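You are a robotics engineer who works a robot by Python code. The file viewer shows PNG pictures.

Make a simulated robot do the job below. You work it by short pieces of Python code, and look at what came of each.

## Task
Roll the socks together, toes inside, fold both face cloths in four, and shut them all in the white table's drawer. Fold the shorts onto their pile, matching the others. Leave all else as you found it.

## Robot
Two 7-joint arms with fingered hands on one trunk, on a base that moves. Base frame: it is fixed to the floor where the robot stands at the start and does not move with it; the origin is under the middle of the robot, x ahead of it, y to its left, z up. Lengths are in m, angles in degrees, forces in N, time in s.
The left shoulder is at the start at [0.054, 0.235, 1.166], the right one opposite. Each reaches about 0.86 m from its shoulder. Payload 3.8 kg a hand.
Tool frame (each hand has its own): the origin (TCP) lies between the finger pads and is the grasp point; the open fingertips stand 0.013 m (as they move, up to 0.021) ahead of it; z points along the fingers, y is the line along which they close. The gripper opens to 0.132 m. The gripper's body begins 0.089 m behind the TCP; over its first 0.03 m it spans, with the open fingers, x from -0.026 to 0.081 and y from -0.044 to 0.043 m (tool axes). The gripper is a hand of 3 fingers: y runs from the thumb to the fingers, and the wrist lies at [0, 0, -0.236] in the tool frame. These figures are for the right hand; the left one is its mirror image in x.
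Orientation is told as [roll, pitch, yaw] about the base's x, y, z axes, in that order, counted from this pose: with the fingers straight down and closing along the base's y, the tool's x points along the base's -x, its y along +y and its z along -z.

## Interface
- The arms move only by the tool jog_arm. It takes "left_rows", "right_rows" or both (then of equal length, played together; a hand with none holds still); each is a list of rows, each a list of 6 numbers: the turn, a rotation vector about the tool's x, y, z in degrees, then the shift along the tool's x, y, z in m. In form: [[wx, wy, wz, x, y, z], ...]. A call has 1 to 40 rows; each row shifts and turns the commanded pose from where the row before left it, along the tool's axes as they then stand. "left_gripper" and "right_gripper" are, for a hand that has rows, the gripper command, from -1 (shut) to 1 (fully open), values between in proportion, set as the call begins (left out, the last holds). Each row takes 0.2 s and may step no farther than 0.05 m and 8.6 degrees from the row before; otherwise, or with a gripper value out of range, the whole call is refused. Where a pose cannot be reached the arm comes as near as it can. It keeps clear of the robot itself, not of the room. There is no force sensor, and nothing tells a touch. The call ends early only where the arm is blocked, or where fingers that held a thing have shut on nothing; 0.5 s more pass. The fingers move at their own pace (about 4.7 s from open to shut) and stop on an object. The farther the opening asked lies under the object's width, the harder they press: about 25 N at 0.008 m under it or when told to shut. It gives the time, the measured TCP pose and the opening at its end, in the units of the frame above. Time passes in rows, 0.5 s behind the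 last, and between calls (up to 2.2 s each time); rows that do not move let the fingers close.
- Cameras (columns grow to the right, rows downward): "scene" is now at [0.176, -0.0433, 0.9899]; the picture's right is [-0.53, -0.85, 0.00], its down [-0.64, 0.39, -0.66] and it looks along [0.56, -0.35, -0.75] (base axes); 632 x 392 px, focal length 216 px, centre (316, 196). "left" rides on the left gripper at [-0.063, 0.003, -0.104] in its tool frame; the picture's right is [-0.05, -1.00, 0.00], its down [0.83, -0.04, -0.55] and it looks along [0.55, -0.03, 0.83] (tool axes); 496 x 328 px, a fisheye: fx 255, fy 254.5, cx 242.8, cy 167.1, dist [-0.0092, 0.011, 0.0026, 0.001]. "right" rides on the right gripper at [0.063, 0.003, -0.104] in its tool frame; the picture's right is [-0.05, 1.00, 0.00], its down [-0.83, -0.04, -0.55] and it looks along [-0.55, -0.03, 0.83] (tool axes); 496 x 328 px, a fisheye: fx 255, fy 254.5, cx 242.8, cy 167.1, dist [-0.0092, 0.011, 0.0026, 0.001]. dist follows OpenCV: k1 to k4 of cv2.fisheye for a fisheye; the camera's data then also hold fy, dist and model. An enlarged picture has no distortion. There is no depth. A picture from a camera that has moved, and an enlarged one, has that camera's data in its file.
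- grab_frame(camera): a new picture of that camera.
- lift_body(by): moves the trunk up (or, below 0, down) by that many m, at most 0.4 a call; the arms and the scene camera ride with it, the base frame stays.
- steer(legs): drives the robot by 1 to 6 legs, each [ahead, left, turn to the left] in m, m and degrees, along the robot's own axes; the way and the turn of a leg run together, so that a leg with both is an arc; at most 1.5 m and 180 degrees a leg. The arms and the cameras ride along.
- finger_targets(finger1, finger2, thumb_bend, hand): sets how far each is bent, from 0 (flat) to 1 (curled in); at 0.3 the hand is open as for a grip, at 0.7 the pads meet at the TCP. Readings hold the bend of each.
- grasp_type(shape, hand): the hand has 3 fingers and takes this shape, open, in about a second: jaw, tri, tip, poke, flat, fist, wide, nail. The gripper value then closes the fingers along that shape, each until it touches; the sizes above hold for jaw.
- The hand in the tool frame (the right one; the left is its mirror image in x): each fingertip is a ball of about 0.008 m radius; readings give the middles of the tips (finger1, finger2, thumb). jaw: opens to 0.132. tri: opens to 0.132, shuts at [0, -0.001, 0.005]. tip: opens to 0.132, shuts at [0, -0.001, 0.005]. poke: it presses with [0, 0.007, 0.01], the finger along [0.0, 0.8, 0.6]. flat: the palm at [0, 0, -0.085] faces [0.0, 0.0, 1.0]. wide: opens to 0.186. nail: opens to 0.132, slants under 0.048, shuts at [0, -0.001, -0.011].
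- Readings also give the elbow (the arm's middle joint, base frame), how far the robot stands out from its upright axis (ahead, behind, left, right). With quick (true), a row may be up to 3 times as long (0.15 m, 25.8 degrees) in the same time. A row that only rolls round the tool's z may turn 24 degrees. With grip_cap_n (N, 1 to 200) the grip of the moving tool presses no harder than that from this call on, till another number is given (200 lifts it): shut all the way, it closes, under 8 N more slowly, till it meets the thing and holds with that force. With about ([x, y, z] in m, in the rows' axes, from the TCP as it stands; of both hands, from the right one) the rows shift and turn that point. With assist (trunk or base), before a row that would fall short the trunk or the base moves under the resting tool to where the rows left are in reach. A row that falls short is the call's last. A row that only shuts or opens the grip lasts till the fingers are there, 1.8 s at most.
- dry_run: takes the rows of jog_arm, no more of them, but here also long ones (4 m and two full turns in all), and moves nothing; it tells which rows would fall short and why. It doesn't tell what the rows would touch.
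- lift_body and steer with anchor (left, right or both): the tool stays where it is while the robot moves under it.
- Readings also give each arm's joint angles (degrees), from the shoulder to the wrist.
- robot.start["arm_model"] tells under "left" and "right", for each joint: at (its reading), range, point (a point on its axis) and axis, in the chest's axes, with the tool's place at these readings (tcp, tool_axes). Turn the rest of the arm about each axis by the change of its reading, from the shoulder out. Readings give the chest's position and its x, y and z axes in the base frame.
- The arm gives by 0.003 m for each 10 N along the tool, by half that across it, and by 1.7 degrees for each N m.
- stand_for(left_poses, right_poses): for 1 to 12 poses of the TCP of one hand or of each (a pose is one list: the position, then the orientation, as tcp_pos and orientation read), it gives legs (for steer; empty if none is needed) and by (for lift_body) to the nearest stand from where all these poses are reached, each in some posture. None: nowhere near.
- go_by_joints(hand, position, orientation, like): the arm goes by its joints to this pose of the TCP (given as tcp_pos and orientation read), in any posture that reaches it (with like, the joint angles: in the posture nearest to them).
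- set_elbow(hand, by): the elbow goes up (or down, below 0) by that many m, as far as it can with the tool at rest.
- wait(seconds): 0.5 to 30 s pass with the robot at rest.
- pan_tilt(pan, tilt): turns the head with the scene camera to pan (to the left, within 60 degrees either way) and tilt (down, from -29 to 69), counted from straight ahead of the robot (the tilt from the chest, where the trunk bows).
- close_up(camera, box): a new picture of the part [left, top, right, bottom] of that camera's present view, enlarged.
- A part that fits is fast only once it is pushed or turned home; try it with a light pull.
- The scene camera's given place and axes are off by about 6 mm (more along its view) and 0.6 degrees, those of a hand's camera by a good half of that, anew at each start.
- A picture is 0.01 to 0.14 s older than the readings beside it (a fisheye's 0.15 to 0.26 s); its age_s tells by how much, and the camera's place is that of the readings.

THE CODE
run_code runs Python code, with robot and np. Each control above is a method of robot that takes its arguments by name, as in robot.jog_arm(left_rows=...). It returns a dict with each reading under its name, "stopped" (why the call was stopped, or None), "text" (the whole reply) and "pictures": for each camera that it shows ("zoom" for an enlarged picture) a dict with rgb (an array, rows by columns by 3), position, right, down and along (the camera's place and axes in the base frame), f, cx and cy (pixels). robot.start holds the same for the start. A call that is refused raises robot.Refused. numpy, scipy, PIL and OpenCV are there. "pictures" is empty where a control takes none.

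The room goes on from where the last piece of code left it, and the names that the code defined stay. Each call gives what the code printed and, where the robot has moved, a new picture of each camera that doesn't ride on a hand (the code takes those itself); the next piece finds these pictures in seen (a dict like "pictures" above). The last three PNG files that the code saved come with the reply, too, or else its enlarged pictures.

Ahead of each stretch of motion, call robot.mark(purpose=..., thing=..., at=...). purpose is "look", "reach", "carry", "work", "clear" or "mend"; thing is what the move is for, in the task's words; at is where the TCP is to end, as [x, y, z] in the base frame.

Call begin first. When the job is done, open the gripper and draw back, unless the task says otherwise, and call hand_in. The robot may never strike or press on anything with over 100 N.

Request:
begin()

```text
The code runs in /workdir/runs/start0.
t: 0.0
left_tcp_pos: [0.4353, -0.0481, 0.8977]
left_orientation: [-0.3, 0.1, -0.3]
left_finger_gap: 0.132
left_shape: jaw
left_bend: [0.3, 0.3, 0.3]
left_fingertips: [[-0.0124, 0.0739, 0.0048], [0.0118, 0.0744, 0.0048], [-0.0003, -0.0753, 0.0042]]
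left_joint angles: [103.4, 28.5, -79.3, 91.5, -89.5, 83.6, -5.8]
left_elbow: [0.378, 0.2449, 1.1659]
right_tcp_pos: [0.2904, -0.4087, 0.8198]
right_orientation: [0.1, -0.5, 0.0]
right_finger_gap: 0.132
right_shape: jaw
right_bend: [0.3, 0.3, 0.3]
right_fingertips: [[0.0111, 0.0737, 0.0052], [-0.0123, 0.0738, 0.0046], [-0.0002, -0.0749, 0.0036]]
right_joint angles: [-2.1, 100.3, -7.9, 128.8, 81.2, -63.4, -48.8]
right_elbow: [0.0689, -0.561, 1.1919]
trunk travel left (down, up): [-0.448, 0.033]
robot x, y, heading: [-0.0009, -0.0003, -0.2]
stands out: [0.52, 0.28, 0.32, 0.63]
chest position: [0.0097, 0.0001, 1.1533]
chest axes: [[0.9636, 0.0, -0.2673], [0.0, 1.0, 0.0], [0.2673, 0.0, 0.9636]]
head pan, tilt: [-31.7, 48.4]
at 0 s; pictures: scene
```

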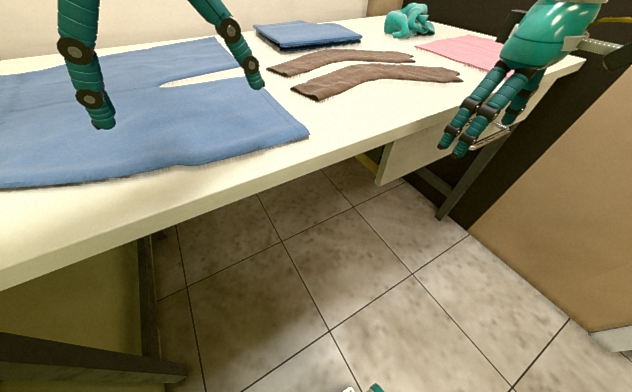

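```python
import numpy as np, cv2, json
from PIL import Image
print(robot.start.keys())
for k,v in robot.start.items():
    if k not in ('pictures','text'): print(k, v)
for c in ('left','right'):
    r=robot.grab_frame(camera=c)
    p=r['pictures'][c]
    print({k:v for k,v in p.items() if k!='rgb'})
    Image.fromarray(p['rgb']).resize((992,656),Image.LANCZOS).save(c+'.png')
p=robot.start['pictures']['scene']
print({k:v for k,v in p.items() if k!='rgb'})
Image.fromarray(p['rgb']).resize((1580,980),Image.LANCZOS).save('scene.png')
```

```text
dict_keys(['stopped', 'text', 't', 'left_tcp_pos', 'left_orientation', 'left_finger_gap', 'left_shape', 'left_bend', 'left_fingertips', 'left_joint angles', 'left_elbow', 'right_tcp_pos', 'right_orientation', 'right_finger_gap', 'right_shape', 'right_bend', 'right_fingertips', 'right_joint angles', 'right_elbow', 'trunk travel left (down, up)', 'robot x, y, heading', 'stands out', 'chest position', 'chest axes', 'head pan, tilt', 'pictures', 'arm_model'])
stopped None
t 0.0
left_tcp_pos [0.4353, -0.0481, 0.8977]
left_orientation [-0.3, 0.1, -0.3]
left_finger_gap 0.132
left_shape jaw
left_bend [0.3, 0.3, 0.3]
left_fingertips [[-0.0124, 0.0739, 0.0048], [0.0118, 0.0744, 0.0048], [-0.0003, -0.0753, 0.0042]]
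left_joint angles [103.4, 28.5, -79.3, 91.5, -89.5, 83.6, -5.8]
left_elbow [0.378, 0.2449, 1.1659]
right_tcp_pos [0.2904, -0.4087, 0.8198]
right_orientation [0.1, -0.5, 0.0]
right_finger_gap 0.132
right_shape jaw
right_bend [0.3, 0.3, 0.3]
right_fingertips [[0.0111, 0.0737, 0.0052], [-0.0123, 0.0738, 0.0046], [-0.0002, -0.0749, 0.0036]]
right_joint angles [-2.1, 100.3, -7.9, 128.8, 81.2, -63.4, -48.8]
right_elbow [0.0689, -0.561, 1.1919]
trunk travel left (down, up) [-0.448, 0.033]
robot x, y, heading [-0.0009, -0.0003, -0.2]
stands out [0.52, 0.28, 0.32, 0.63]
chest position [0.0097, 0.0001, 1.1533]
chest axes [[0.9636, 0.0, -0.2673], [0.0, 1.0, 0.0], [0.2673, 0.0, 0.9636]]
head pan, tilt [-31.7, 48.4]
arm_model {'left': {'at': [103.38, 28.48, -79.33, 91.49, -89.51, 83.59, -5.77], 'range': [[-66.0, 170.0], [-23.0, 147.0], [-147.0, 147.0], [2.0, 144.0], [-164.0, 164.0], [-115.0, 115.0], [-172.0, 172.0]], 'point': [[0.02, 0.1739, 0.0], [0.0398, 0.2355, 0.024], [0.1321, 0.2471, 0.0506], [0.3517, 0.245, 0.1105], [0.3914, 0.1535, 0.1112], [0.4156, -0.0468, 0.0955], [0.4302, -0.0471, 0.0425]], 'axis': [[0.0, -0.9553, -0.2955], [-0.2314, -0.2875, 0.9294], [-0.954, -0.12, -0.2746], [0.2626, 0.1065, -0.959], [-0.1195, 0.9898, 0.0772], [0.9597, 0.0952, 0.2644], [-0.2661, 0.0054, 0.9639]], 'slides': [False, False, False, False, False, False, False], 'tcp': [0.4785, -0.0481, -0.1323], 'tool_axes': [[-0.9639, 0.0054, -0.2662], [0.0066, 1.0, -0.0038], [0.2661, -0.0054, -0.9639]]}, 'right': {'at': [-2.06, 100.31, -7.93, 128.81, 81.24, -63.41, -48.79], 'range': [[-66.0, 170.0], [-23.0, 147.0], [-147.0, 147.0], [2.0, 144.0], [-164.0, 164.0], [-115.0, 115.0], [-172.0, 172.0]], 'point': [[0.02, -0.1739, 0.0], [0.0193, -0.2429, 0.0], [0.0189, -0.3381, 0.0173], [0.047, -0.5611, 0.0527], [0.1385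, -0.5284, 0.0304], [0.2944, -0.4091, -0.0191], [0.3095, -0.4091, -0.0719]], 'axis': [[0.0, -0.9553, 0.2955], [-0.9994, 0.0106, 0.0344], [-0.0043, -0.9838, 0.179], [0.1733, 0.1756, 0.9691], [0.7701, 0.5892, -0.2445], [0.6332, -0.7527, 0.1803], [0.2751, 0.0011, -0.9614]], 'slides': [False, False, False, False, False, False, False], 'tcp': [0.3594, -0.4089, -0.2463], 'tool_axes': [[-0.9614, 0.0006, -0.2751], [0.0002, 1.0, 0.0012], [0.2751, 0.0011, -0.9614]]}}
{'position': array([ 0.4984, -0.0435,  1.0016]), 'right': array([ 0.0466, -0.9989,  0.0044]), 'down': array([-0.8302, -0.0363,  0.5564]), 'along': array([-0.5556, -0.0295, -0.8309]), 'f': 255.0, 'cx': 242.8, 'cy': 167.1, 'fy': 254.5, 'dist': array([-0.0092,  0.011 ,  0.0026,  0.001 ]), 'model': 'fisheye', 'age_s': 0.18}
{'position': array([ 0.2262, -0.4054,  0.9221]), 'right': array([0.0525, 0.9986, 0.0027]), 'down': array([ 0.8258, -0.045 ,  0.5621]), 'along': array([ 0.5614, -0.0273, -0.8271]), 'f': 255.0, 'cx': 242.8, 'cy': 167.1, 'fy': 254.5, 'dist': array([-0.0092,  0.011 ,  0.0026,  0.001 ]), 'model': 'fisheye', 'age_s': 0.206}
{'position': array([ 0.176 , -0.0433,  0.9899]), 'right': array([-0.5259, -0.8505,  0.    ]), 'down': array([-0.6361,  0.3933, -0.6639]), 'along': array([ 0.5646, -0.3492, -0.7478]), 'f': 215.9, 'cx': 316.0, 'cy': 196.0, 'age_s': 0.025}
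at 0 s; pictures: left.png, right.png, scene.png
```

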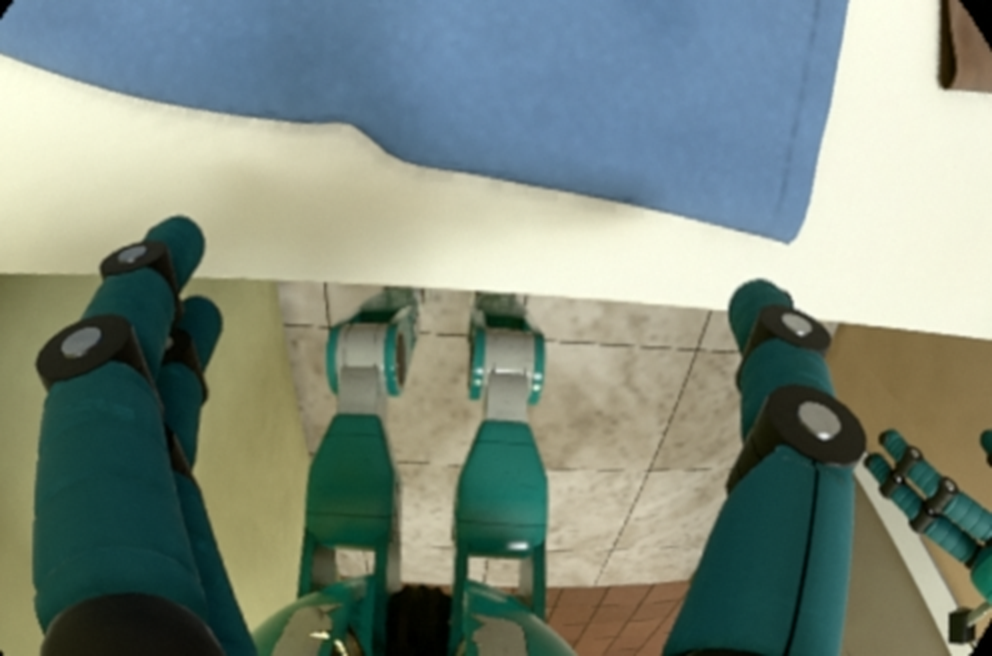

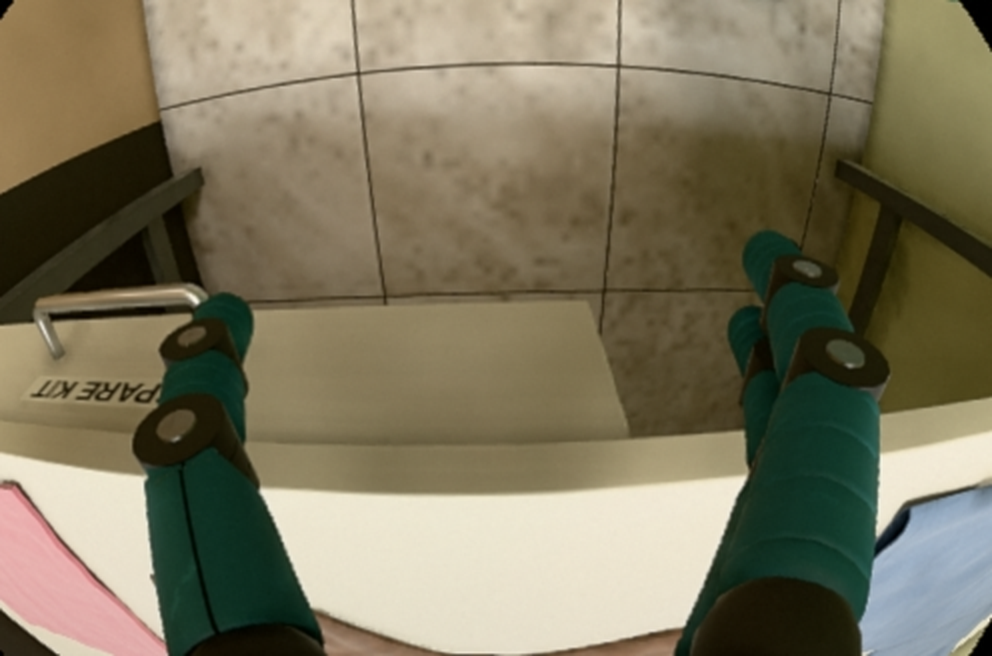

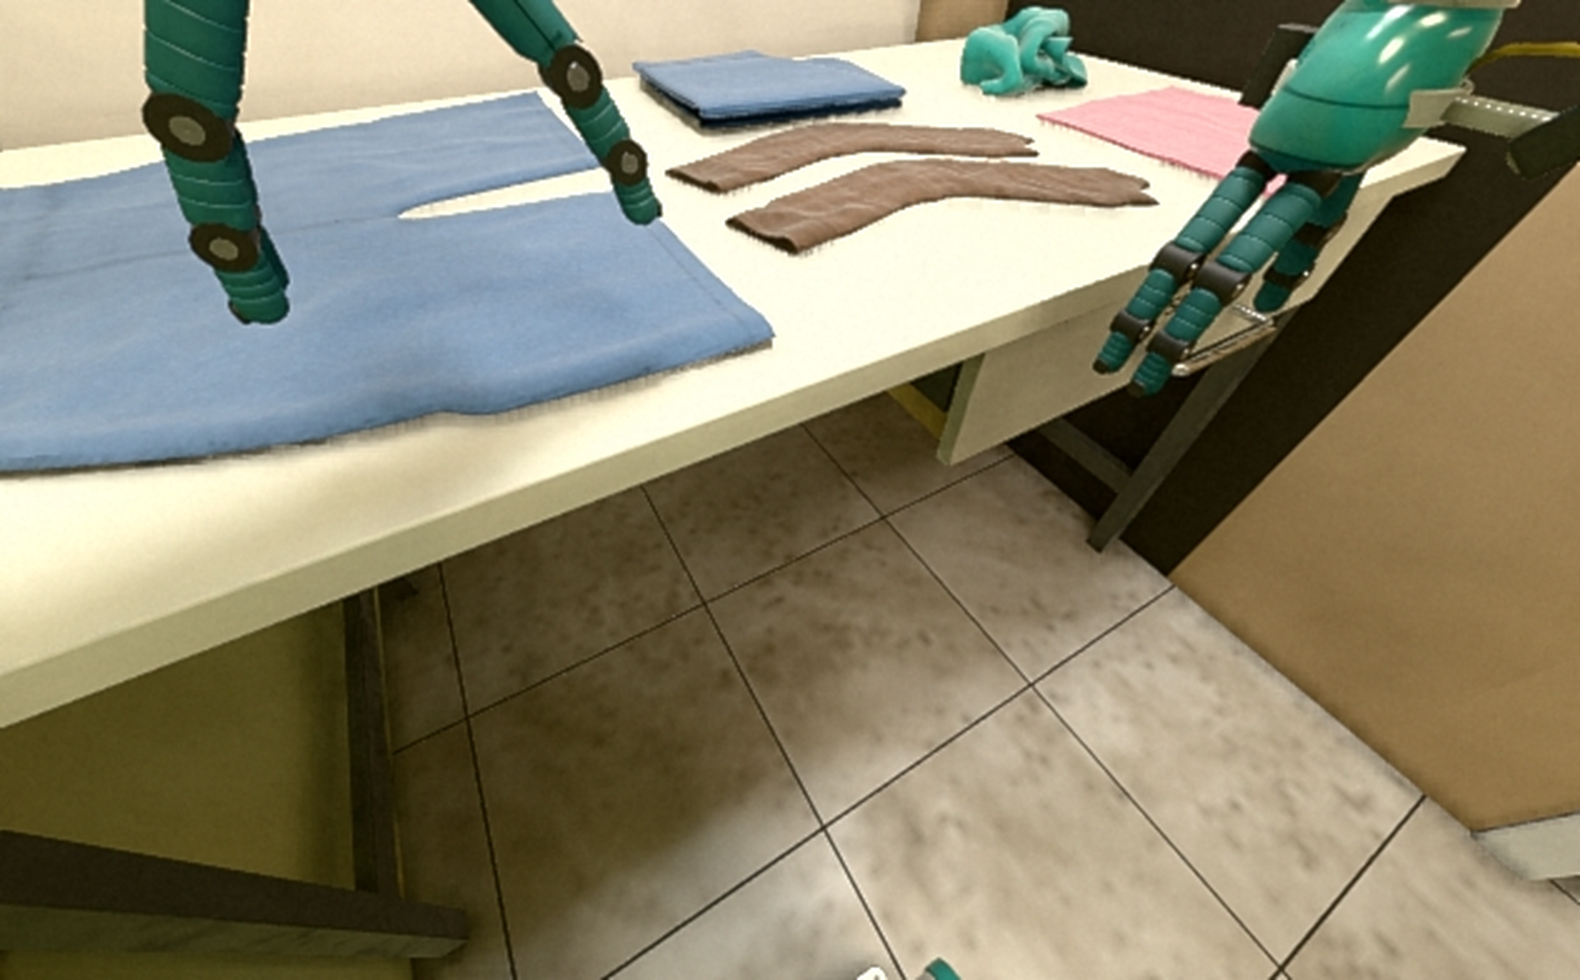

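```python
def zoom(box,name,cam='scene'):
    r=robot.close_up(camera=cam,box=box)
    p=r['pictures']['zoom']
    Image.fromarray(p['rgb']).save(name+'.png')
    return p
z1=zoom([370,0,470,62],'z1')
z2=zoom([245,5,375,65],'z2')
z3=zoom([255,30,480,120],'z3')
print(z1['rgb'].shape,{k:v for k,v in z1.items() if k!='rgb'})
```

```text
(392, 632, 3) {'position': array([ 0.176 , -0.0433,  0.9899]), 'right': array([-0.5259, -0.8505,  0.    ]), 'down': array([-0.6361,  0.3933, -0.6639]), 'along': array([ 0.5646, -0.3492, -0.7478]), 'f': 1364.2, 'cx': -341.3, 'cy': 1238.7, 'age_s': 0.025}
at 0 s; pictures: z1.png, z2.png, z3.png
```

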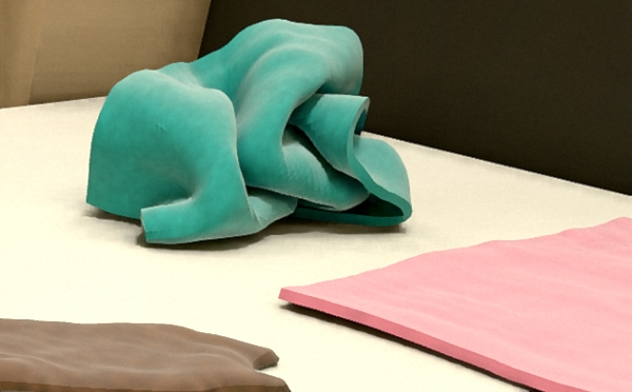

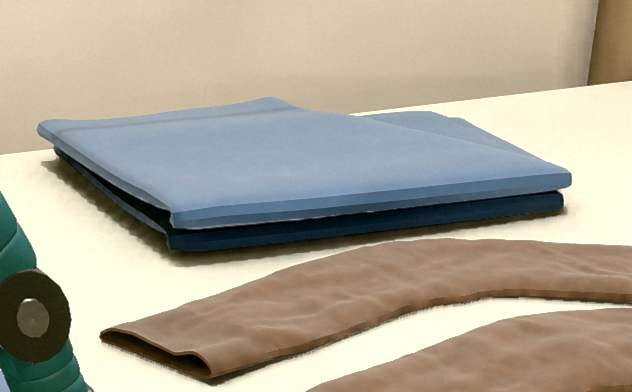

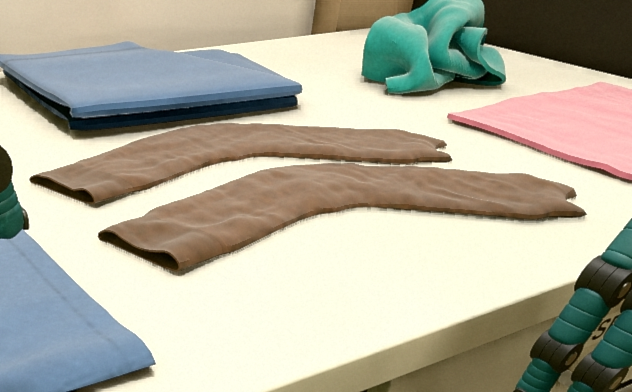

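```python
robot.mark(purpose="look",thing="the table and the laundry",at=[0.4353,-0.0481,0.8977])
S={}
def scene(name,scale=2.5):
    r=robot.grab_frame(camera='scene'); p=r['pictures']['scene']
    Image.fromarray(p['rgb']).resize((int(632*scale),int(392*scale)),Image.LANCZOS).save(name+'.png')
    S[name]=p
    return p
S['s0']=robot.start['pictures']['scene']
r=robot.pan_tilt(pan=20,tilt=25); print(r['text'])
p=scene('s1'); print({k:v for k,v in p.items() if k!='rgb'})
r=robot.pan_tilt(pan=-45,tilt=25)
p=scene('s2'); print({k:v for k,v in p.items() if k!='rgb'})
```

```text
t: 1.6
left_tcp_pos: [0.4353, -0.0481, 0.8977]
left_orientation: [-0.3, 0.1, -0.3]
left_finger_gap: 0.132
left_shape: jaw
left_bend: [0.3, 0.3, 0.3]
left_fingertips: [[-0.0124, 0.0739, 0.0048], [0.0118, 0.0744, 0.0048], [-0.0003, -0.0753, 0.0042]]
left_joint angles: [103.4, 28.5, -79.3, 91.5, -89.5, 83.6, -5.8]
left_elbow: [0.378, 0.2449, 1.1659]
right_tcp_pos: [0.2904, -0.4088, 0.8198]
right_orientation: [0.1, -0.5, 0.0]
right_finger_gap: 0.132
right_shape: jaw
right_bend: [0.3, 0.3, 0.3]
right_fingertips: [[0.0111, 0.0737, 0.0052], [-0.0123, 0.0738, 0.0046], [-0.0002, -0.0749, 0.0036]]
right_joint angles: [-2.1, 100.3, -7.9, 128.8, 81.2, -63.4, -48.8]
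right_elbow: [0.0689, -0.561, 1.1919]
trunk travel left (down, up): [-0.448, 0.033]
robot x, y, heading: [-0.0009, -0.0003, -0.2]
stands out: [0.52, 0.28, 0.32, 0.63]
chest position: [0.0097, 0.0001, 1.1533]
chest axes: [[0.9636, 0.0, -0.2673], [0.0, 1.0, 0.0], [0.2673, 0.0, 0.9636]]
head pan, tilt: [20.1, 24.9]
{'position': array([0.1975, 0.0335, 1.0273]), 'right': array([ 0.3434, -0.9392,  0.    ]), 'down': array([-0.3955, -0.1446, -0.907 ]), 'along': array([ 0.8518,  0.3115, -0.4211]), 'f': 215.9, 'cx': 316.0, 'cy': 196.0, 'age_s': 0.027}
{'position': array([ 0.1748, -0.0689,  1.0273]), 'right': array([-0.7076, -0.7066,  0.    ]), 'down': array([-0.2976,  0.2979, -0.907 ]), 'along': array([ 0.6409, -0.6418, -0.4211]), 'f': 215.9, 'cx': 316.0, 'cy': 196.0, 'age_s': 0.022}
at 3 s; pictures: scene, s1.png, s2.png
```

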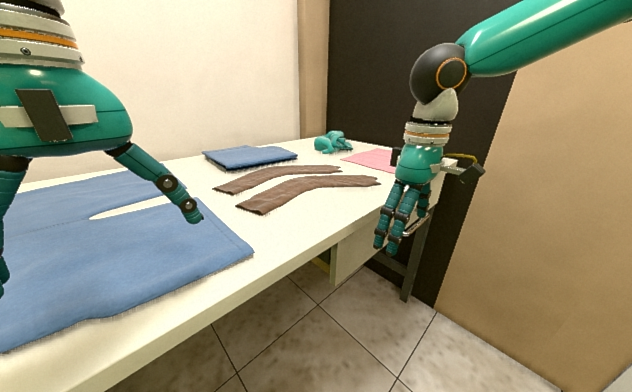

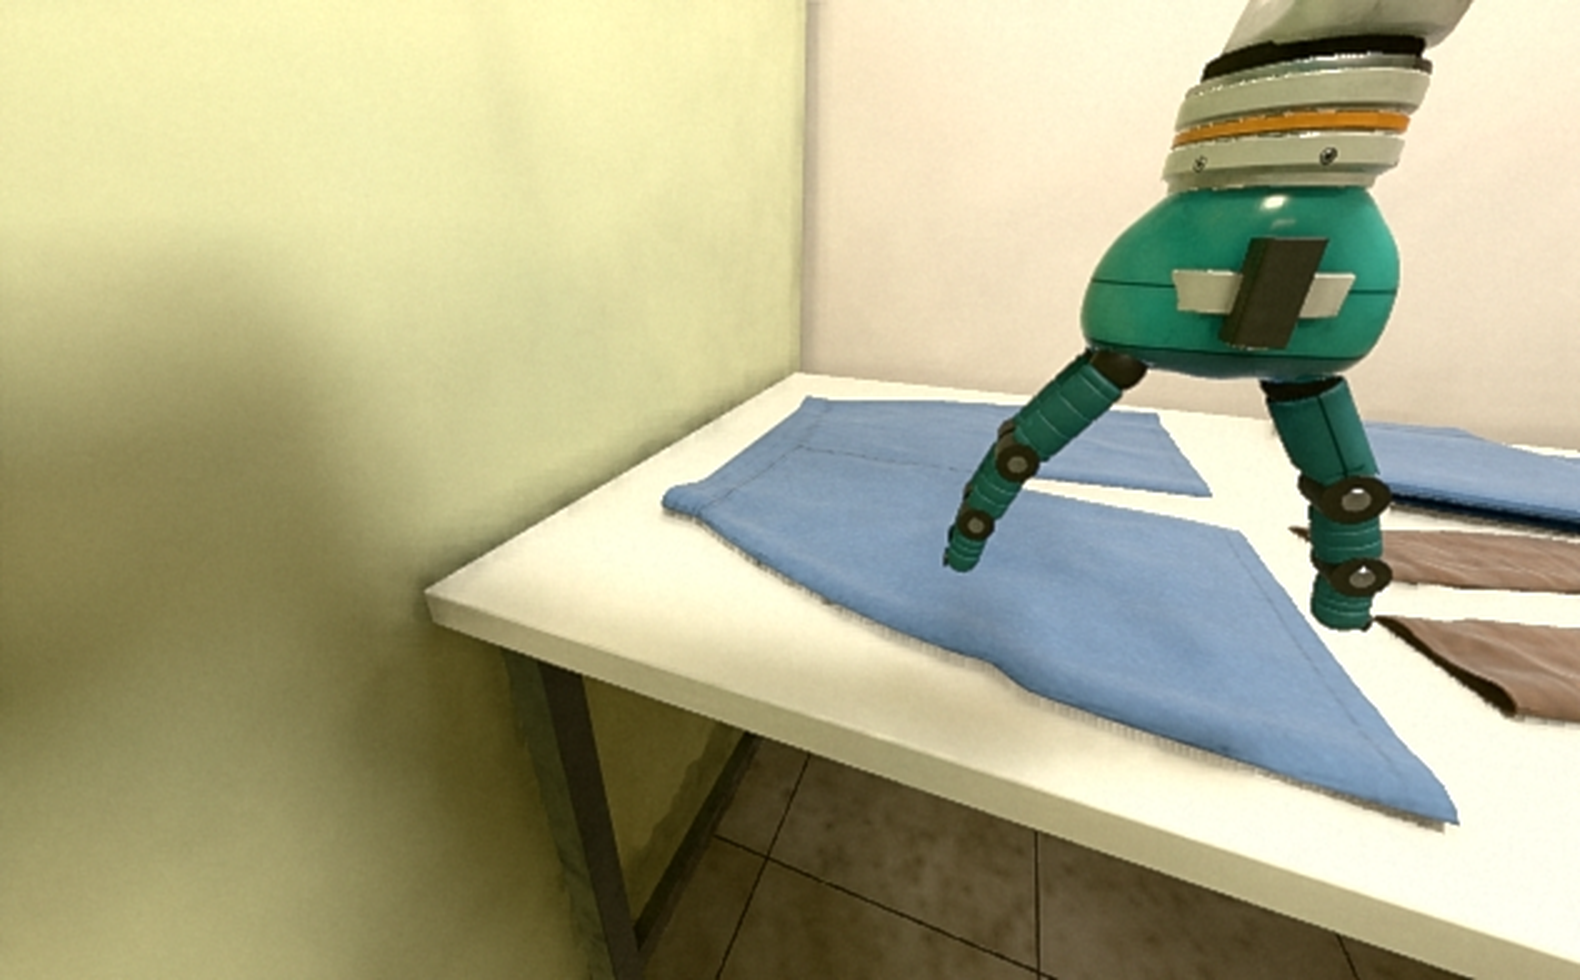

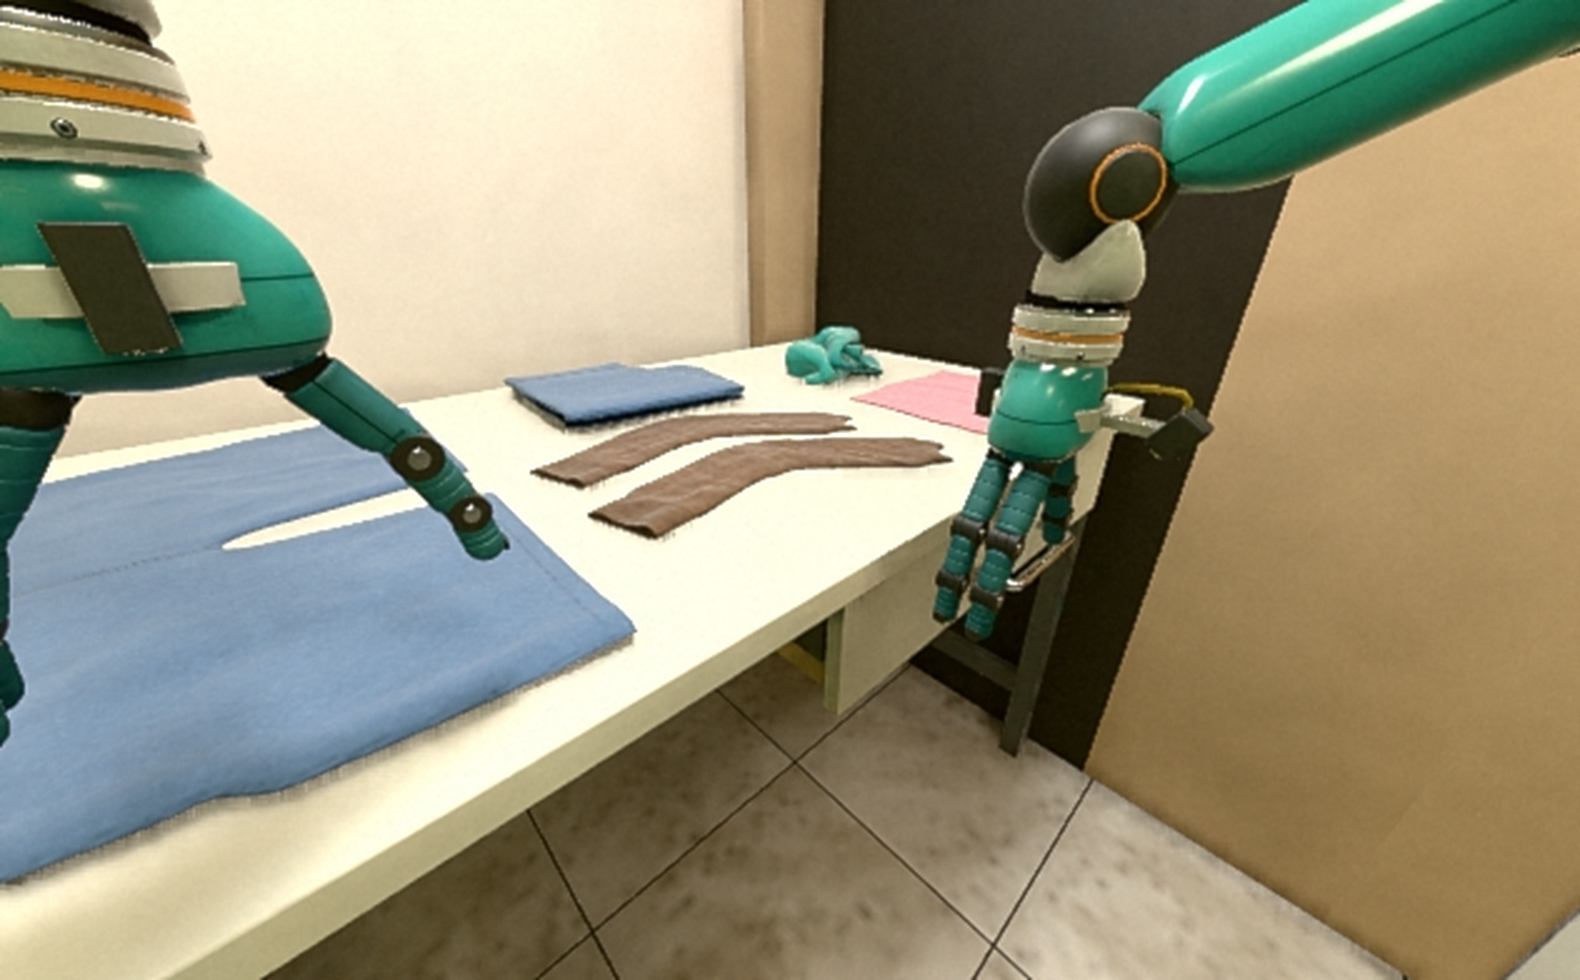

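```python
def ray(p,u,v):
    x=(u-p['cx'])/p['f']; y=(v-p['cy'])/p.get('fy',p['f'])
    if p.get('model')=='fisheye':
        k=p['dist']; td=np.hypot(x,y); t=td
        for _ in range(20):
            t=t-(t*(1+k[0]*t**2+k[1]*t**4+k[2]*t**6+k[3]*t**8)-td)/(1+3*k[0]*t**2+5*k[1]*t**4+7*k[2]*t**6+9*k[3]*t**8)
        s=np.sin(t)/max(td,1e-9); d=np.array([x*s,y*s,np.cos(t)])
    else: d=np.array([x,y,1.])
    d=d[0]*np.array(p['right'])+d[1]*np.array(p['down'])+d[2]*np.array(p['along'])
    return np.array(p['position'],float),d/np.linalg.norm(d)
def proj(p,X):
    X=np.asarray(X,float); D=X-np.array(p['position'])
    x=D@np.array(p['right']); y=D@np.array(p['down']); z=D@np.array(p['along'])
    if p.get('model')=='fisheye':
        k=p['dist']; r=np.hypot(x,y); t=np.arctan2(r,z)
        td=t*(1+k[0]*t**2+k[1]*t**4+k[2]*t**6+k[3]*t**8); s=td/np.maximum(r,1e-9)
        u=p['cx']+p['f']*x*s; v=p['cy']+p.get('fy',p['f'])*y*s
        u=np.where(t>1.3,-1e4,u)
        return np.stack([u,v],-1)
    zz=np.where(z>1e-3,z,1e-9)
    return np.stack([p['cx']+p['f']*x/zz,p['cy']+p['f']*y/zz],-1)
def tri(*rays):
    A=np.zeros((3,3)); b=np.zeros(3)
    for o,d in rays:
        M=np.eye(3)-np.outer(d,d); A+=M; b+=M@o
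    X=np.linalg.solve(A,b)
    return X,[round(float(np.linalg.norm(np.cross(X-o,d))),4) for o,d in rays]
def onz(p,u,v,z):
    o,d=ray(p,u,v); return o+d*(z-o[2])/d[2]
def R_(p,u,v,s): return ray(p,(u+.5)/s-.5,(v+.5)/s-.5)
np.set_printoptions(precision=4,suppress=True)
S['l0']=robot.grab_frame(camera='left')['pictures']['left']
S['r0']=robot.grab_frame(camera='right')['pictures']['right']
print(tri(R_(S['l0'],791,242,2),R_(S['s0'],773,337,2.5),R_(S['s1'],1458,822,2.5),R_(S['s2'],635,630,2.5)))
print(tri(R_(S['l0'],945,88,2),R_(S['s0'],798,252,2.5),R_(S['s1'],1515,718,2.5),R_(S['s2'],655,536,2.5)))
print('pink corner',tri(R_(S['r0'],14,484,2),R_(S['s0'],1275,195,2.5)))
print('drawer corner',tri(R_(S['r0'],588,302,2),R_(S['s0'],950,463,2.5),R_(S['s2'],838,712,2.5)))
print('handle',tri(R_(S['r0'],200,292,2),R_(S['s0'],1178,372,2.5),R_(S['s2'],1012,585,2.5)))
```

```text
(array([ 0.4294, -0.1857,  0.8076]), [0.0037, 0.0027, 0.0071, 0.0038])
(array([ 0.5222, -0.2605,  0.8047]), [0.0045, 0.0032, 0.0091, 0.0046])
pink corner (array([ 0.3877, -0.6777,  0.8085]), [0.0022, 0.0022])
drawer corner (array([ 0.3938, -0.348 ,  0.6428]), [0.0003, 0.0028, 0.0029])
handle (array([ 0.3472, -0.5821,  0.6843]), [0.0006, 0.0049, 0.0049])
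at 3 s; pictures: none, as the robot has not moved
```

```python
ZT=0.80
def ortho(ps,x0,x1,y0,y1,z=None,res=0.001,grid=0.05,name=None):
    z=ZT if z is None else z
    if isinstance(ps,dict): ps=[ps]
    xs=np.arange(x1,x0,-res); ys=np.arange(y1,y0,-res)
    X,Y=np.meshgrid(xs,ys,indexing='ij'); P=np.stack([X,Y,np.full_like(X,z)],-1)
    out=np.zeros(X.shape+(3,),np.uint8)
    for p in ps:
        uv=proj(p,P).astype(np.float32); h,w=p['rgb'].shape[:2]
        m=(uv[...,0]>=0)&(uv[...,0]<=w-1)&(uv[...,1]>=0)&(uv[...,1]<=h-1)
        uv=np.clip(uv,-10,5000)
        im=cv2.remap(np.ascontiguousarray(p['rgb']),uv[...,0],uv[...,1],cv2.INTER_CUBIC,borderMode=cv2.BORDER_REPLICATE)
        out[m]=im[m]
    if grid:
        ov=out.copy()
        for gx in np.arange(np.ceil(x0/grid)*grid,x1,grid):
            r=int(round((x1-gx)/res)); cv2.line(ov,(0,r),(out.shape[1],r),(255,0,0),1)
        for gy in np.arange(np.ceil(y0/grid)*grid,y1,grid):
            c=int(round((y1-gy)/res)); cv2.line(ov,(c,0),(c,out.shape[0]),(255,0,0),1)
        out=cv2.addWeighted(ov,0.3,out,0.7,0)
        for gx in np.arange(np.ceil(x0/grid)*grid,x1,grid):
            r=int(round((x1-gx)/res)); cv2.putText(out,'%.2f'%gx,(2,r-2),0,0.4,(200,0,0),1)
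        for gy in np.arange(np.ceil(y0/grid)*grid,y1,grid):
            c=int(round((y1-gy)/res)); cv2.putText(out,'%.2f'%gy,(c+2,12),0,0.38,(200,0,0),1)
    if name: Image.fromarray(out).save(name+'.png')
    return out
def tiles(box,n=(2,2),cam='scene'):
    l,t,r,b=box; out=[]
    w=(r-l)/n[0]; h=(b-t)/n[1]
    for i in range(n[0]):
        for j in range(n[1]):
            bx=[int(max(0,l+i*w-2)),int(max(0,t+j*h-2)),int(min(632,l+(i+1)*w+2)),int(min(392,t+(j+1)*h+2))]
            out.append(robot.close_up(camera=cam,box=bx)['pictures']['zoom'])
    return out
T2=tiles([150,120,450,270],(3,2))
_=ortho([S['s1'],S['s0']]+T2,0.3,1.15,-1.1,0.6,res=0.001,name='map')
_=ortho([S['s1']],0.3,1.15,-0.4,0.6,res=0.001,name='map1')
```

```text
at 3 s; pictures: map.png, map1.png
```

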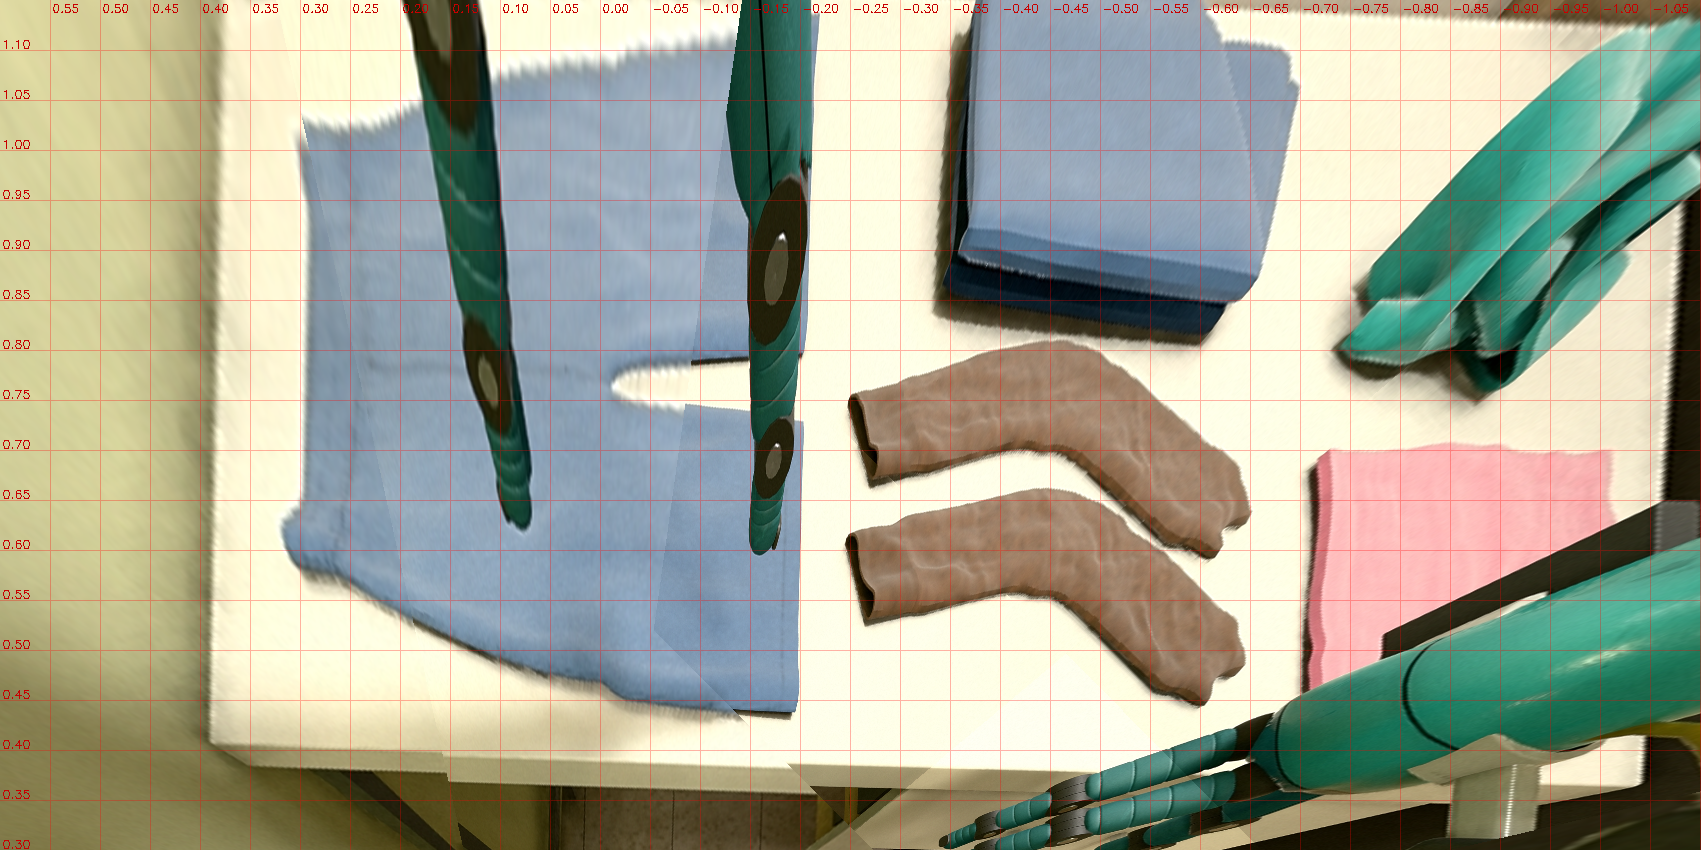

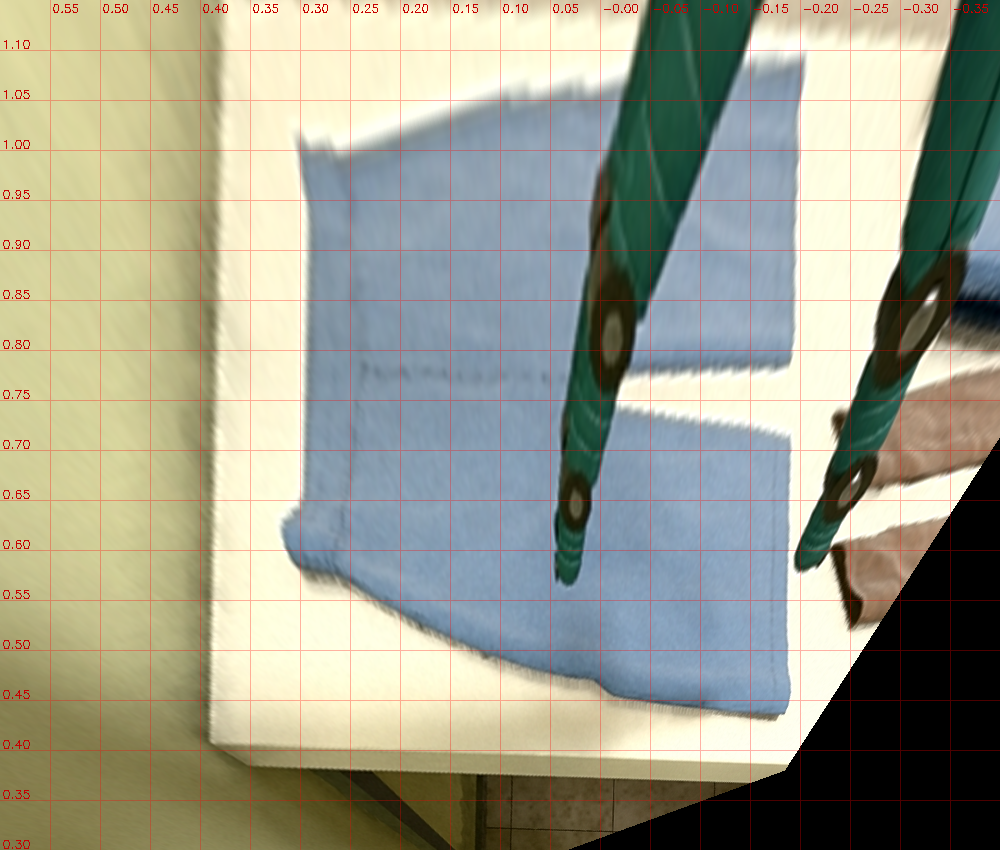

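```python
for nm,L,R in [('socks',[[0.70,-0.28,0.82,0,0,0],[0.56,-0.28,0.82,0,0,0]],[[0.62,-0.58,0.82,0,0,0],[0.48,-0.58,0.82,0,0,0]]),
               ('shortsfar',[[0.97,0.26,0.82,0,0,0]],[[1.03,-0.16,0.82,0,0,0]]),
               ('shortsfar tilt',[[0.97,0.26,0.82,0,-30,0]],[[1.03,-0.16,0.82,0,-30,0]]),
               ('teal',None,[[0.8,-0.8,0.85,0,0,0]]),
               ('pink',[[0.66,-0.72,0.82,0,0,0],[0.42,-0.72,0.82,0,0,0]],[[0.66,-0.96,0.82,0,0,0],[0.42,-0.96,0.82,0,0,0]])]:
    kw={}
    if L: kw['left_poses']=L
    if R: kw['right_poses']=R
    try:
        r=robot.stand_for(**kw); print(nm,r['text'])
    except Exception as e: print(nm,e)
f=lambda p,u,v,z: onz(S[p],(u+.5)/2.5-.5,(v+.5)/2.5-.5,z)
print('right wall floor',f('s2',1088,770,0),f('s2',1405,975,0),f('s0',1170,575,0),f('s0',1475,832,0),f('s0',1540,880,0),f('s0',1575,818,0))
print('leg',f('s2',1012,755,0),f('s0',1100,552,0))
print('left wall', f('s0',412,960,0), f('s1',600,975,0))
print('table corners',f('s1',427,593,.8),f('s1',800,374,.8),f('s0',1465,150,.8),f('s2',815,340,.8))
```

```text
socks legs: [[0.225, -0.3, 0.0]]
by: 0.0
shortsfar legs: None
by: None
shortsfar tilt legs: [[0.3, 0.0, 0.0], [0.0, 0.0, 15.0]]
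by: 0.0
teal legs: [[0.3, -0.3, 0.0], [0.0, 0.0, 15.0]]
by: 0.0
pink legs: [[0.3, -0.525, 0.0], [0.0, 0.0, -15.0]]
by: 0.0
right wall floor [ 0.287  -1.0806  0.    ] [-0.1841 -1.0495  0.    ] [ 0.2874 -1.0727 -0.    ] [-0.2515 -1.0427  0.    ] [-0.3277 -1.049   0.    ] [-0.3276 -1.202   0.    ]
leg [ 0.4184 -1.0017  0.    ] [ 0.4058 -0.9956  0.    ]
left wall [0.4604 0.3971 0.    ] [0.51   0.4609 0.    ]
table corners [0.4066 0.3851 0.8   ] [1.1507 0.3636 0.8   ] [ 0.3547 -1.0024  0.8   ] [ 1.1126 -1.0941  0.8   ]
at 3 s; pictures: scene
```

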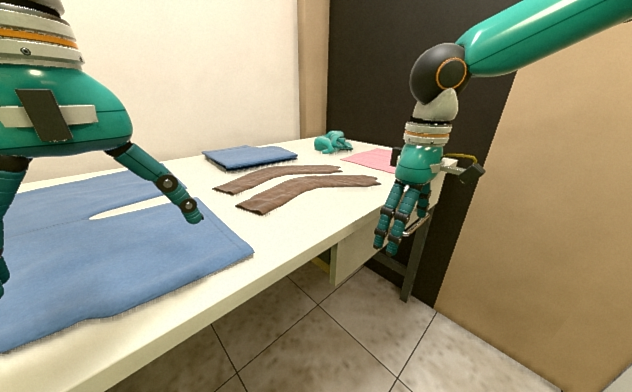

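```python
zl=zoom([100,120,330,328],'zl','left')
zr=zoom([0,100,200,260],'zr','right')
r=robot.stand_for(right_poses=[[1.03,-0.16,0.82,0,-45,0]],left_poses=[[0.97,0.26,0.82,0,-45,0]]); print(r['text'])
r=robot.dry_run(right_rows=[[0,0,0,-0.3,0,0]]); print(r['text'])
r=robot.dry_run(right_rows=[[0,0,0,-0.45,0,0]]); print(r['text'])
r=robot.dry_run(left_rows=[[0,0,0,-0.3,0.2,0.08]]); print(r['text']); print(r.keys())
```

```text
legs: [[0.3, 0.0, 0.0], [0.0, 0.0, 15.0]]
by: 0.0
every row is in reach
right fingertips at the last pose, as now bent (base frame): [[0.578, -0.335, 0.817], [0.602, -0.335, 0.818], [0.59, -0.484, 0.818]]
right hand would fall short: row 1 (row 1: the arm is stretched; short by 0.095 m and 0.0 degrees; no clear posture reaches the last pose from here; it does with the base 0.1 m ahead and 0.0 to the left and the trunk moved by -0.15; with assist the robot looks for a place from which the rows are in reach)
right fingertips at the last pose, as now bent (base frame): [[0.728, -0.335, 0.819], [0.752, -0.335, 0.819], [0.74, -0.484, 0.819]]
left hand would fall short: row 1 (row 1: the arm is stretched; short by 0.1 m and 0.0 degrees; no clear posture reaches the last pose from here; it does with the base 0.1 m ahead and 0.0 to the left and the trunk moved by -0.15; with assist the robot looks for a place from which the rows are in reach)
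left fingertips at the last pose, as now bent (base frame): [[0.749, 0.224, 0.811], [0.725, 0.224, 0.811], [0.736, 0.075, 0.813]]
dict_keys(['stopped', 'text', 'left hand would fall short', 'left fingertips at the last pose, as now bent (base frame)', 'pictures'])
at 3 s; pictures: scene, zl.png, zr.png
```

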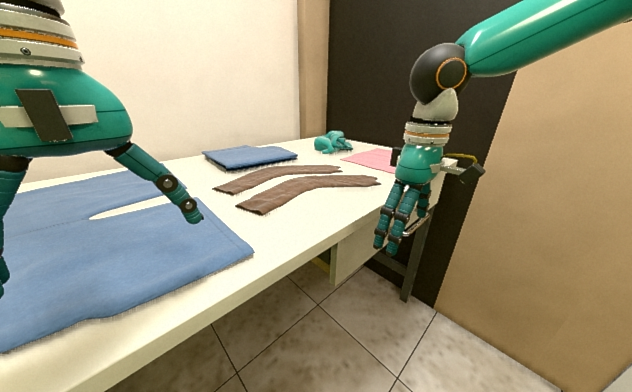

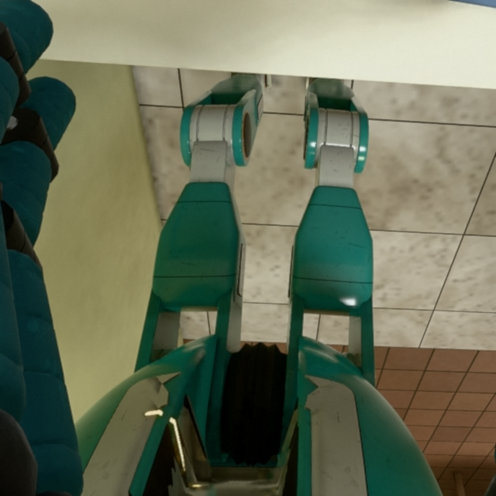

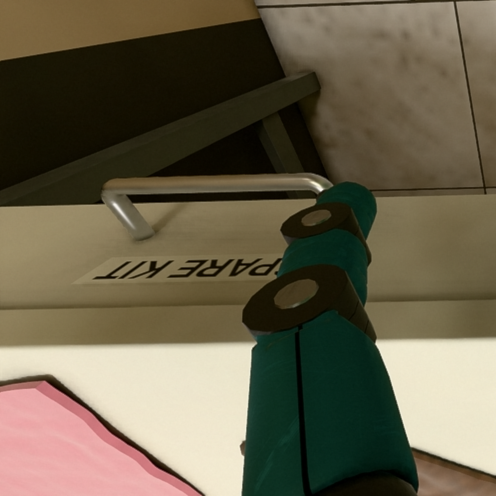

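```python
from scipy.spatial.transform import Rotation as Rot, Slerp
R0=np.diag([-1.,1,-1])
def RPY(o): return Rot.from_euler('xyz',o,degrees=True).as_matrix()@R0
def toRPY(R): return Rot.from_matrix(R@R0).as_euler('xyz',degrees=True)
st=robot.start
r=robot.dry_run(right_rows=[[0,0,90,-0.1,0,0]]); print(r['text'])
r=robot.dry_run(right_rows=[[0,0,8,-0.04,0,0]]*5); print(r['text'])
for mode in (0,1):
    p=np.array(st['right_tcp_pos']);R=RPY(st['right_orientation'])
    for i in range(5):
        Rn=R@Rot.from_rotvec([0,0,8],degrees=True).as_matrix()
        p=p+(Rn if mode else R)@np.array([-0.04,0,0]); R=Rn
    print(mode,[p+R@np.array(t) for t in st['right_fingertips']])
# own body
print({k:v for k,v in zl.items() if k!='rgb'})
for nm,a,b in [('knee',(215,130),(336,135)),('thigh bottom',(208,185),(334,188)),('thigh top',(196,300),(332,305)),('ankle',(245,85),(325,88))]:
    o,d1=ray(zl,*a); _,d2=ray(zl,*b)
    # symmetric about y=0, same x
    s=-2*o[1]/(d1[1]/d1[0]+d2[1]/d2[0]); 
    print(nm,[o+d1*(s/d1[0]),o+d2*(s/d2[0])], 'if 0.22 apart', o+d1/d1[0]*0.22/(d1[1]/d1[0]-d2[1]/d2[0]))
```

```text
every row is in reach
right fingertips at the last pose, as now bent (base frame): [[0.464, -0.397, 0.816], [0.464, -0.421, 0.816], [0.315, -0.409, 0.816]]
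every row is in reach
right fingertips at the last pose, as now bent (base frame): [[0.517, -0.399, 0.817], [0.535, -0.414, 0.817], [0.43, -0.52, 0.817]]
0 [array([ 0.5178, -0.3992,  0.8166]), array([ 0.5358, -0.4141,  0.8173]), array([ 0.431 , -0.5203,  0.8172])]
1 [array([ 0.5085, -0.4249,  0.8165]), array([ 0.5265, -0.4398,  0.8172]), array([ 0.4216, -0.546 ,  0.8171])]
{'position': array([ 0.4984, -0.0435,  1.0016]), 'right': array([ 0.0466, -0.9989,  0.0044]), 'down': array([-0.8302, -0.0363,  0.5563]), 'along': array([-0.5555, -0.0295, -0.831 ]), 'f': 426.4, 'cx': 317.9, 'cy': 113.0, 'age_s': 0.177}
knee [array([0.1144, 0.091 , 0.4831]), array([ 0.1144, -0.091 ,  0.4851])] if 0.22 apart [0.0342 0.1191 0.3749]
thigh bottom [array([0.0807, 0.0874, 0.5659]), array([ 0.0807, -0.0874,  0.564 ])] if 0.22 apart [-0.0271  0.1212  0.4534]
thigh top [array([-0.0062,  0.0864,  0.6834]), array([-0.0062, -0.0864,  0.6859])] if 0.22 apart [-0.1441  0.1219  0.5965]
ankle [array([0.053 , 0.0822, 0.2417]), array([ 0.053 , -0.0822,  0.2415])] if 0.22 apart [-0.0974  0.1247 -0.0149]
at 3 s; pictures: scene
```

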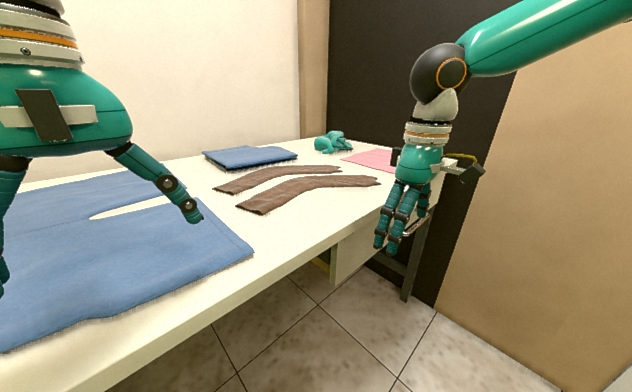

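```python
lib = r'''
import numpy as np, cv2
from scipy.spatial.transform import Rotation as Rot, Slerp
from scipy.optimize import least_squares
AM=robot.start['arm_model']
def fk_chest(hand,q):
    m=AM[hand]; R=np.eye(3); t=np.zeros(3); pts=[]
    for i in range(7):
        a=np.array(m['axis'][i]); a=a/np.linalg.norm(a); p=np.array(m['point'][i])
        pts.append(R@p+t)
        Ri=Rot.from_rotvec(a*np.radians(q[i]-m['at'][i])).as_matrix()
        t=t+R@(p-Ri@p); R=R@Ri
    return R@np.array(m['tcp'])+t, R@np.array(m['tool_axes']).T, np.array(pts)
def chest_of(s): return np.array(s['chest position']),np.array(s['chest axes']).T
def chest_at(x,y,h,bow=15.5,z=1.1533,dx=0.0106):
    Rz=Rot.from_euler('z',h,degrees=True).as_matrix()
    return np.array([x,y,z])+Rz@np.array([dx,0,0]), Rz@Rot.from_euler('y',bow,degrees=True).as_matrix()
def fk(hand,q,ch):
    p,R,pts=fk_chest(hand,q); c,C=ch
    return c+C@p, C@R, c+pts@C.T
def ik(hand,p,R,ch,q0,w=0.002,margin=4):
    rg=np.array(AM[hand]['range']); q0=np.clip(np.array(q0,float),rg[:,0]+margin+.01,rg[:,1]-margin-.01)
    def f(q):
        pp,RR,_=fk(hand,q,ch)
        return np.r_[(pp-p),0.2*Rot.from_matrix(RR@R.T).as_rotvec(),w*np.radians(q-q0)]
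    s=least_squares(f,q0,bounds=(rg[:,0]+margin,rg[:,1]-margin),x_scale=57.,max_nfev=40)
    return s.x,np.linalg.norm(s.fun[:6])
def note(r):
    global st
    if 'left_tcp_pos' in r: st=r
    return r
def meas(h): return np.array(st[h+'_tcp_pos']),RPY(st[h+'_orientation'])
cmd={}
def sync(h=None):
    for k in ([h] if h else ('left','right')): cmd[k]=meas(k)
def ang(Ra,Rb): return np.degrees(np.linalg.norm(Rot.from_matrix(Ra.T@Rb).as_rotvec()))
def seg(a,b,n):
    sl=Slerp([0,1],Rot.from_matrix([a[1],b[1]]))
    return [(a[0]+(b[0]-a[0])*k/n, sl(k/n).as_matrix()) for k in range(1,n+1)]
def nsteps(a,b,v,w): return max(1,int(np.ceil(max(np.linalg.norm(b[0]-a[0])/v,ang(a[1],b[1])/w)-1e-6)))
def P(x,y,z,o=(0,0,0)):
    return (np.array([x,y,z],float), o if isinstance(o,np.ndarray) and o.shape==(3,3) else RPY(o))
def plan(L=None,R=None,v=0.035,w=8.0):
    W={h:x for h,x in (('left',L),('right',R)) if x}
    n=len(next(iter(W.values()))); out={h:[] for h in W}; cur={h:cmd[h] for h in W}
    for i in range(n):
        vi=v[i] if isinstance(v,(list,tuple)) else v
        k=max(nsteps(cur[h],W[h][i],vi,w) for h in W)
        for h in W: out[h]+=seg(cur[h],W[h][i],k); cur[h]=W[h][i]
    return out
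def rows_of(a,poses):
    rows=[]
    for b in poses:
        rows.append([float(x) for x in np.r_[Rot.from_matrix(a[1].T@b[1]).as_rotvec(degrees=True),a[1].T@(b[0]-a[0])]]); a=b
    return rows
def G(gap): return float(np.clip(gap/0.066-1,-1,1))
def show(hs=('left','right')):
    for h in hs:
        p,R=meas(h); print(h,'tcp',p,'rpy',st[h+'_orientation'],'err',p-cmd[h][0],'%.1f'%ang(R,cmd[h][1]),'gap',st[h+'_finger_gap'],'bend',st[h+'_bend'],'q',st[h+'_joint angles'],'elb',st[h+'_elbow'])
    print('t',st['t'],'base',st['robot x, y, heading'],'out',st['stands out'],'chest',st['chest position'],'stopped',st['stopped'])
def tips(h):
    p,R=meas(h); return p+np.array(st[h+'_fingertips'])@R.T
def dry(pl):
    kw={}
    n=len(next(iter(pl.values()))); idx=np.unique(np.linspace(0,n-1,min(n,40)).round().astype(int))
    for h in pl: kw[h+'_rows']=rows_of(cmd[h],[pl[h][i] for i in idx])
    t=robot.dry_run(**kw)['text']; print('DRY(%d):'%n,' | '.join(l for l in t.split('\n') if 'fingertips at' not in l)); return 'every row is in reach' in t
def play(pl,lg=None,rg=None,quiet=False,**kw):
    n=len(next(iter(pl.values())))
    for i in range(0,n,40):
        a=dict(kw)
        for h in pl: a[h+'_rows']=rows_of(cmd[h],pl[h][i:i+40])
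        if i==0:
            if lg is not None: a['left_gripper']=lg
            if rg is not None: a['right_gripper']=rg
        r=note(robot.jog_arm(**a))
        for h in pl: cmd[h]=pl[h][i:i+40][-1]
        if r['stopped']:
            print('STOPPED',r['stopped']); show(); 
            for h in pl: sync(h)
            raise RuntimeError('stopped')
    if not quiet: show(tuple(pl))
    return r
def move(L=None,R=None,v=0.035,w=8.0,check=True,**kw):
    pl=plan(L,R,v,w)
    if check and not dry(pl): raise RuntimeError('not in reach')
    return play(pl,**kw)
def hold(hs,n): return {h:[cmd[h]]*n for h in hs}
def cam(c,name=None,scale=2):
    p=robot.grab_frame(camera=c)['pictures'][c]
    if name:
        h,w=p['rgb'].shape[:2]
        Image.fromarray(p['rgb']).resize((int(w*scale),int(h*scale)),Image.LANCZOS).save(name+'.png'); S[name]=p
    return p
'''
exec(lib)
st=robot.start; sync()
for h in ('left','right'):
    p,R,pts=fk(h,st[h+'_joint angles'],chest_of(st)); print(p,toRPY(R),pts[3])
def feas(hand,pose,ch,n=12,seed=0):
    rs=np.random.RandomState(seed); rg=np.array(AM[hand]['range']); out=[]
    for i in range(n):
        q0=st[hand+'_joint angles'] if i==0 else rg[:,0]+rs.rand(7)*(rg[:,1]-rg[:,0])
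        q,e=ik(hand,pose[0],pose[1],ch,q0)
        if e<0.002: out.append((q.round(),fk(hand,q,ch)[2][3].round(2)))
    return out
ch=chest_at(0.17,-0.38,-2)
for h,pose in [('left',P(0.71,-0.28,0.815,(0,0,0))),('right',P(0.64,-0.58,0.815,(0,0,-40))),('right',P(0.5,-0.58,0.815,(0,0,-40))),('right',P(0.55,-0.58,0.95,(0,0,-40)))]:
    q,e=ik(h,pose[0],pose[1],ch,st[h+'_joint angles']); print(h,q.round(),round(e,4),fk(h,q,ch)[2][3])
```

```text
[ 0.4355 -0.048   0.8983] [-0.3321  0.0504 -0.3337] [0.3781 0.2452 1.1659]
[ 0.2903 -0.4089  0.8198] [ 0.0461 -0.4886 -0.0224] [ 0.069  -0.561   1.1915]
left [ 92.  44. -83.  82. -93.  75. -30.] 0.0 [ 0.5396 -0.0465  1.1281]
right [  58.   44.  -38.  100.   61. -104.    1.] 0.0001 [ 0.436  -0.7909  0.993 ]
right [  44.   50.  -36.  131.   61. -109.   18.] 0.0001 [ 0.3694 -0.8361  0.9686]
right [  69.   58.  -36.  125.   86. -111.   23.] 0.0001 [ 0.4414 -0.8382  1.0813]
at 3 s; pictures: none, as the robot has not moved
```

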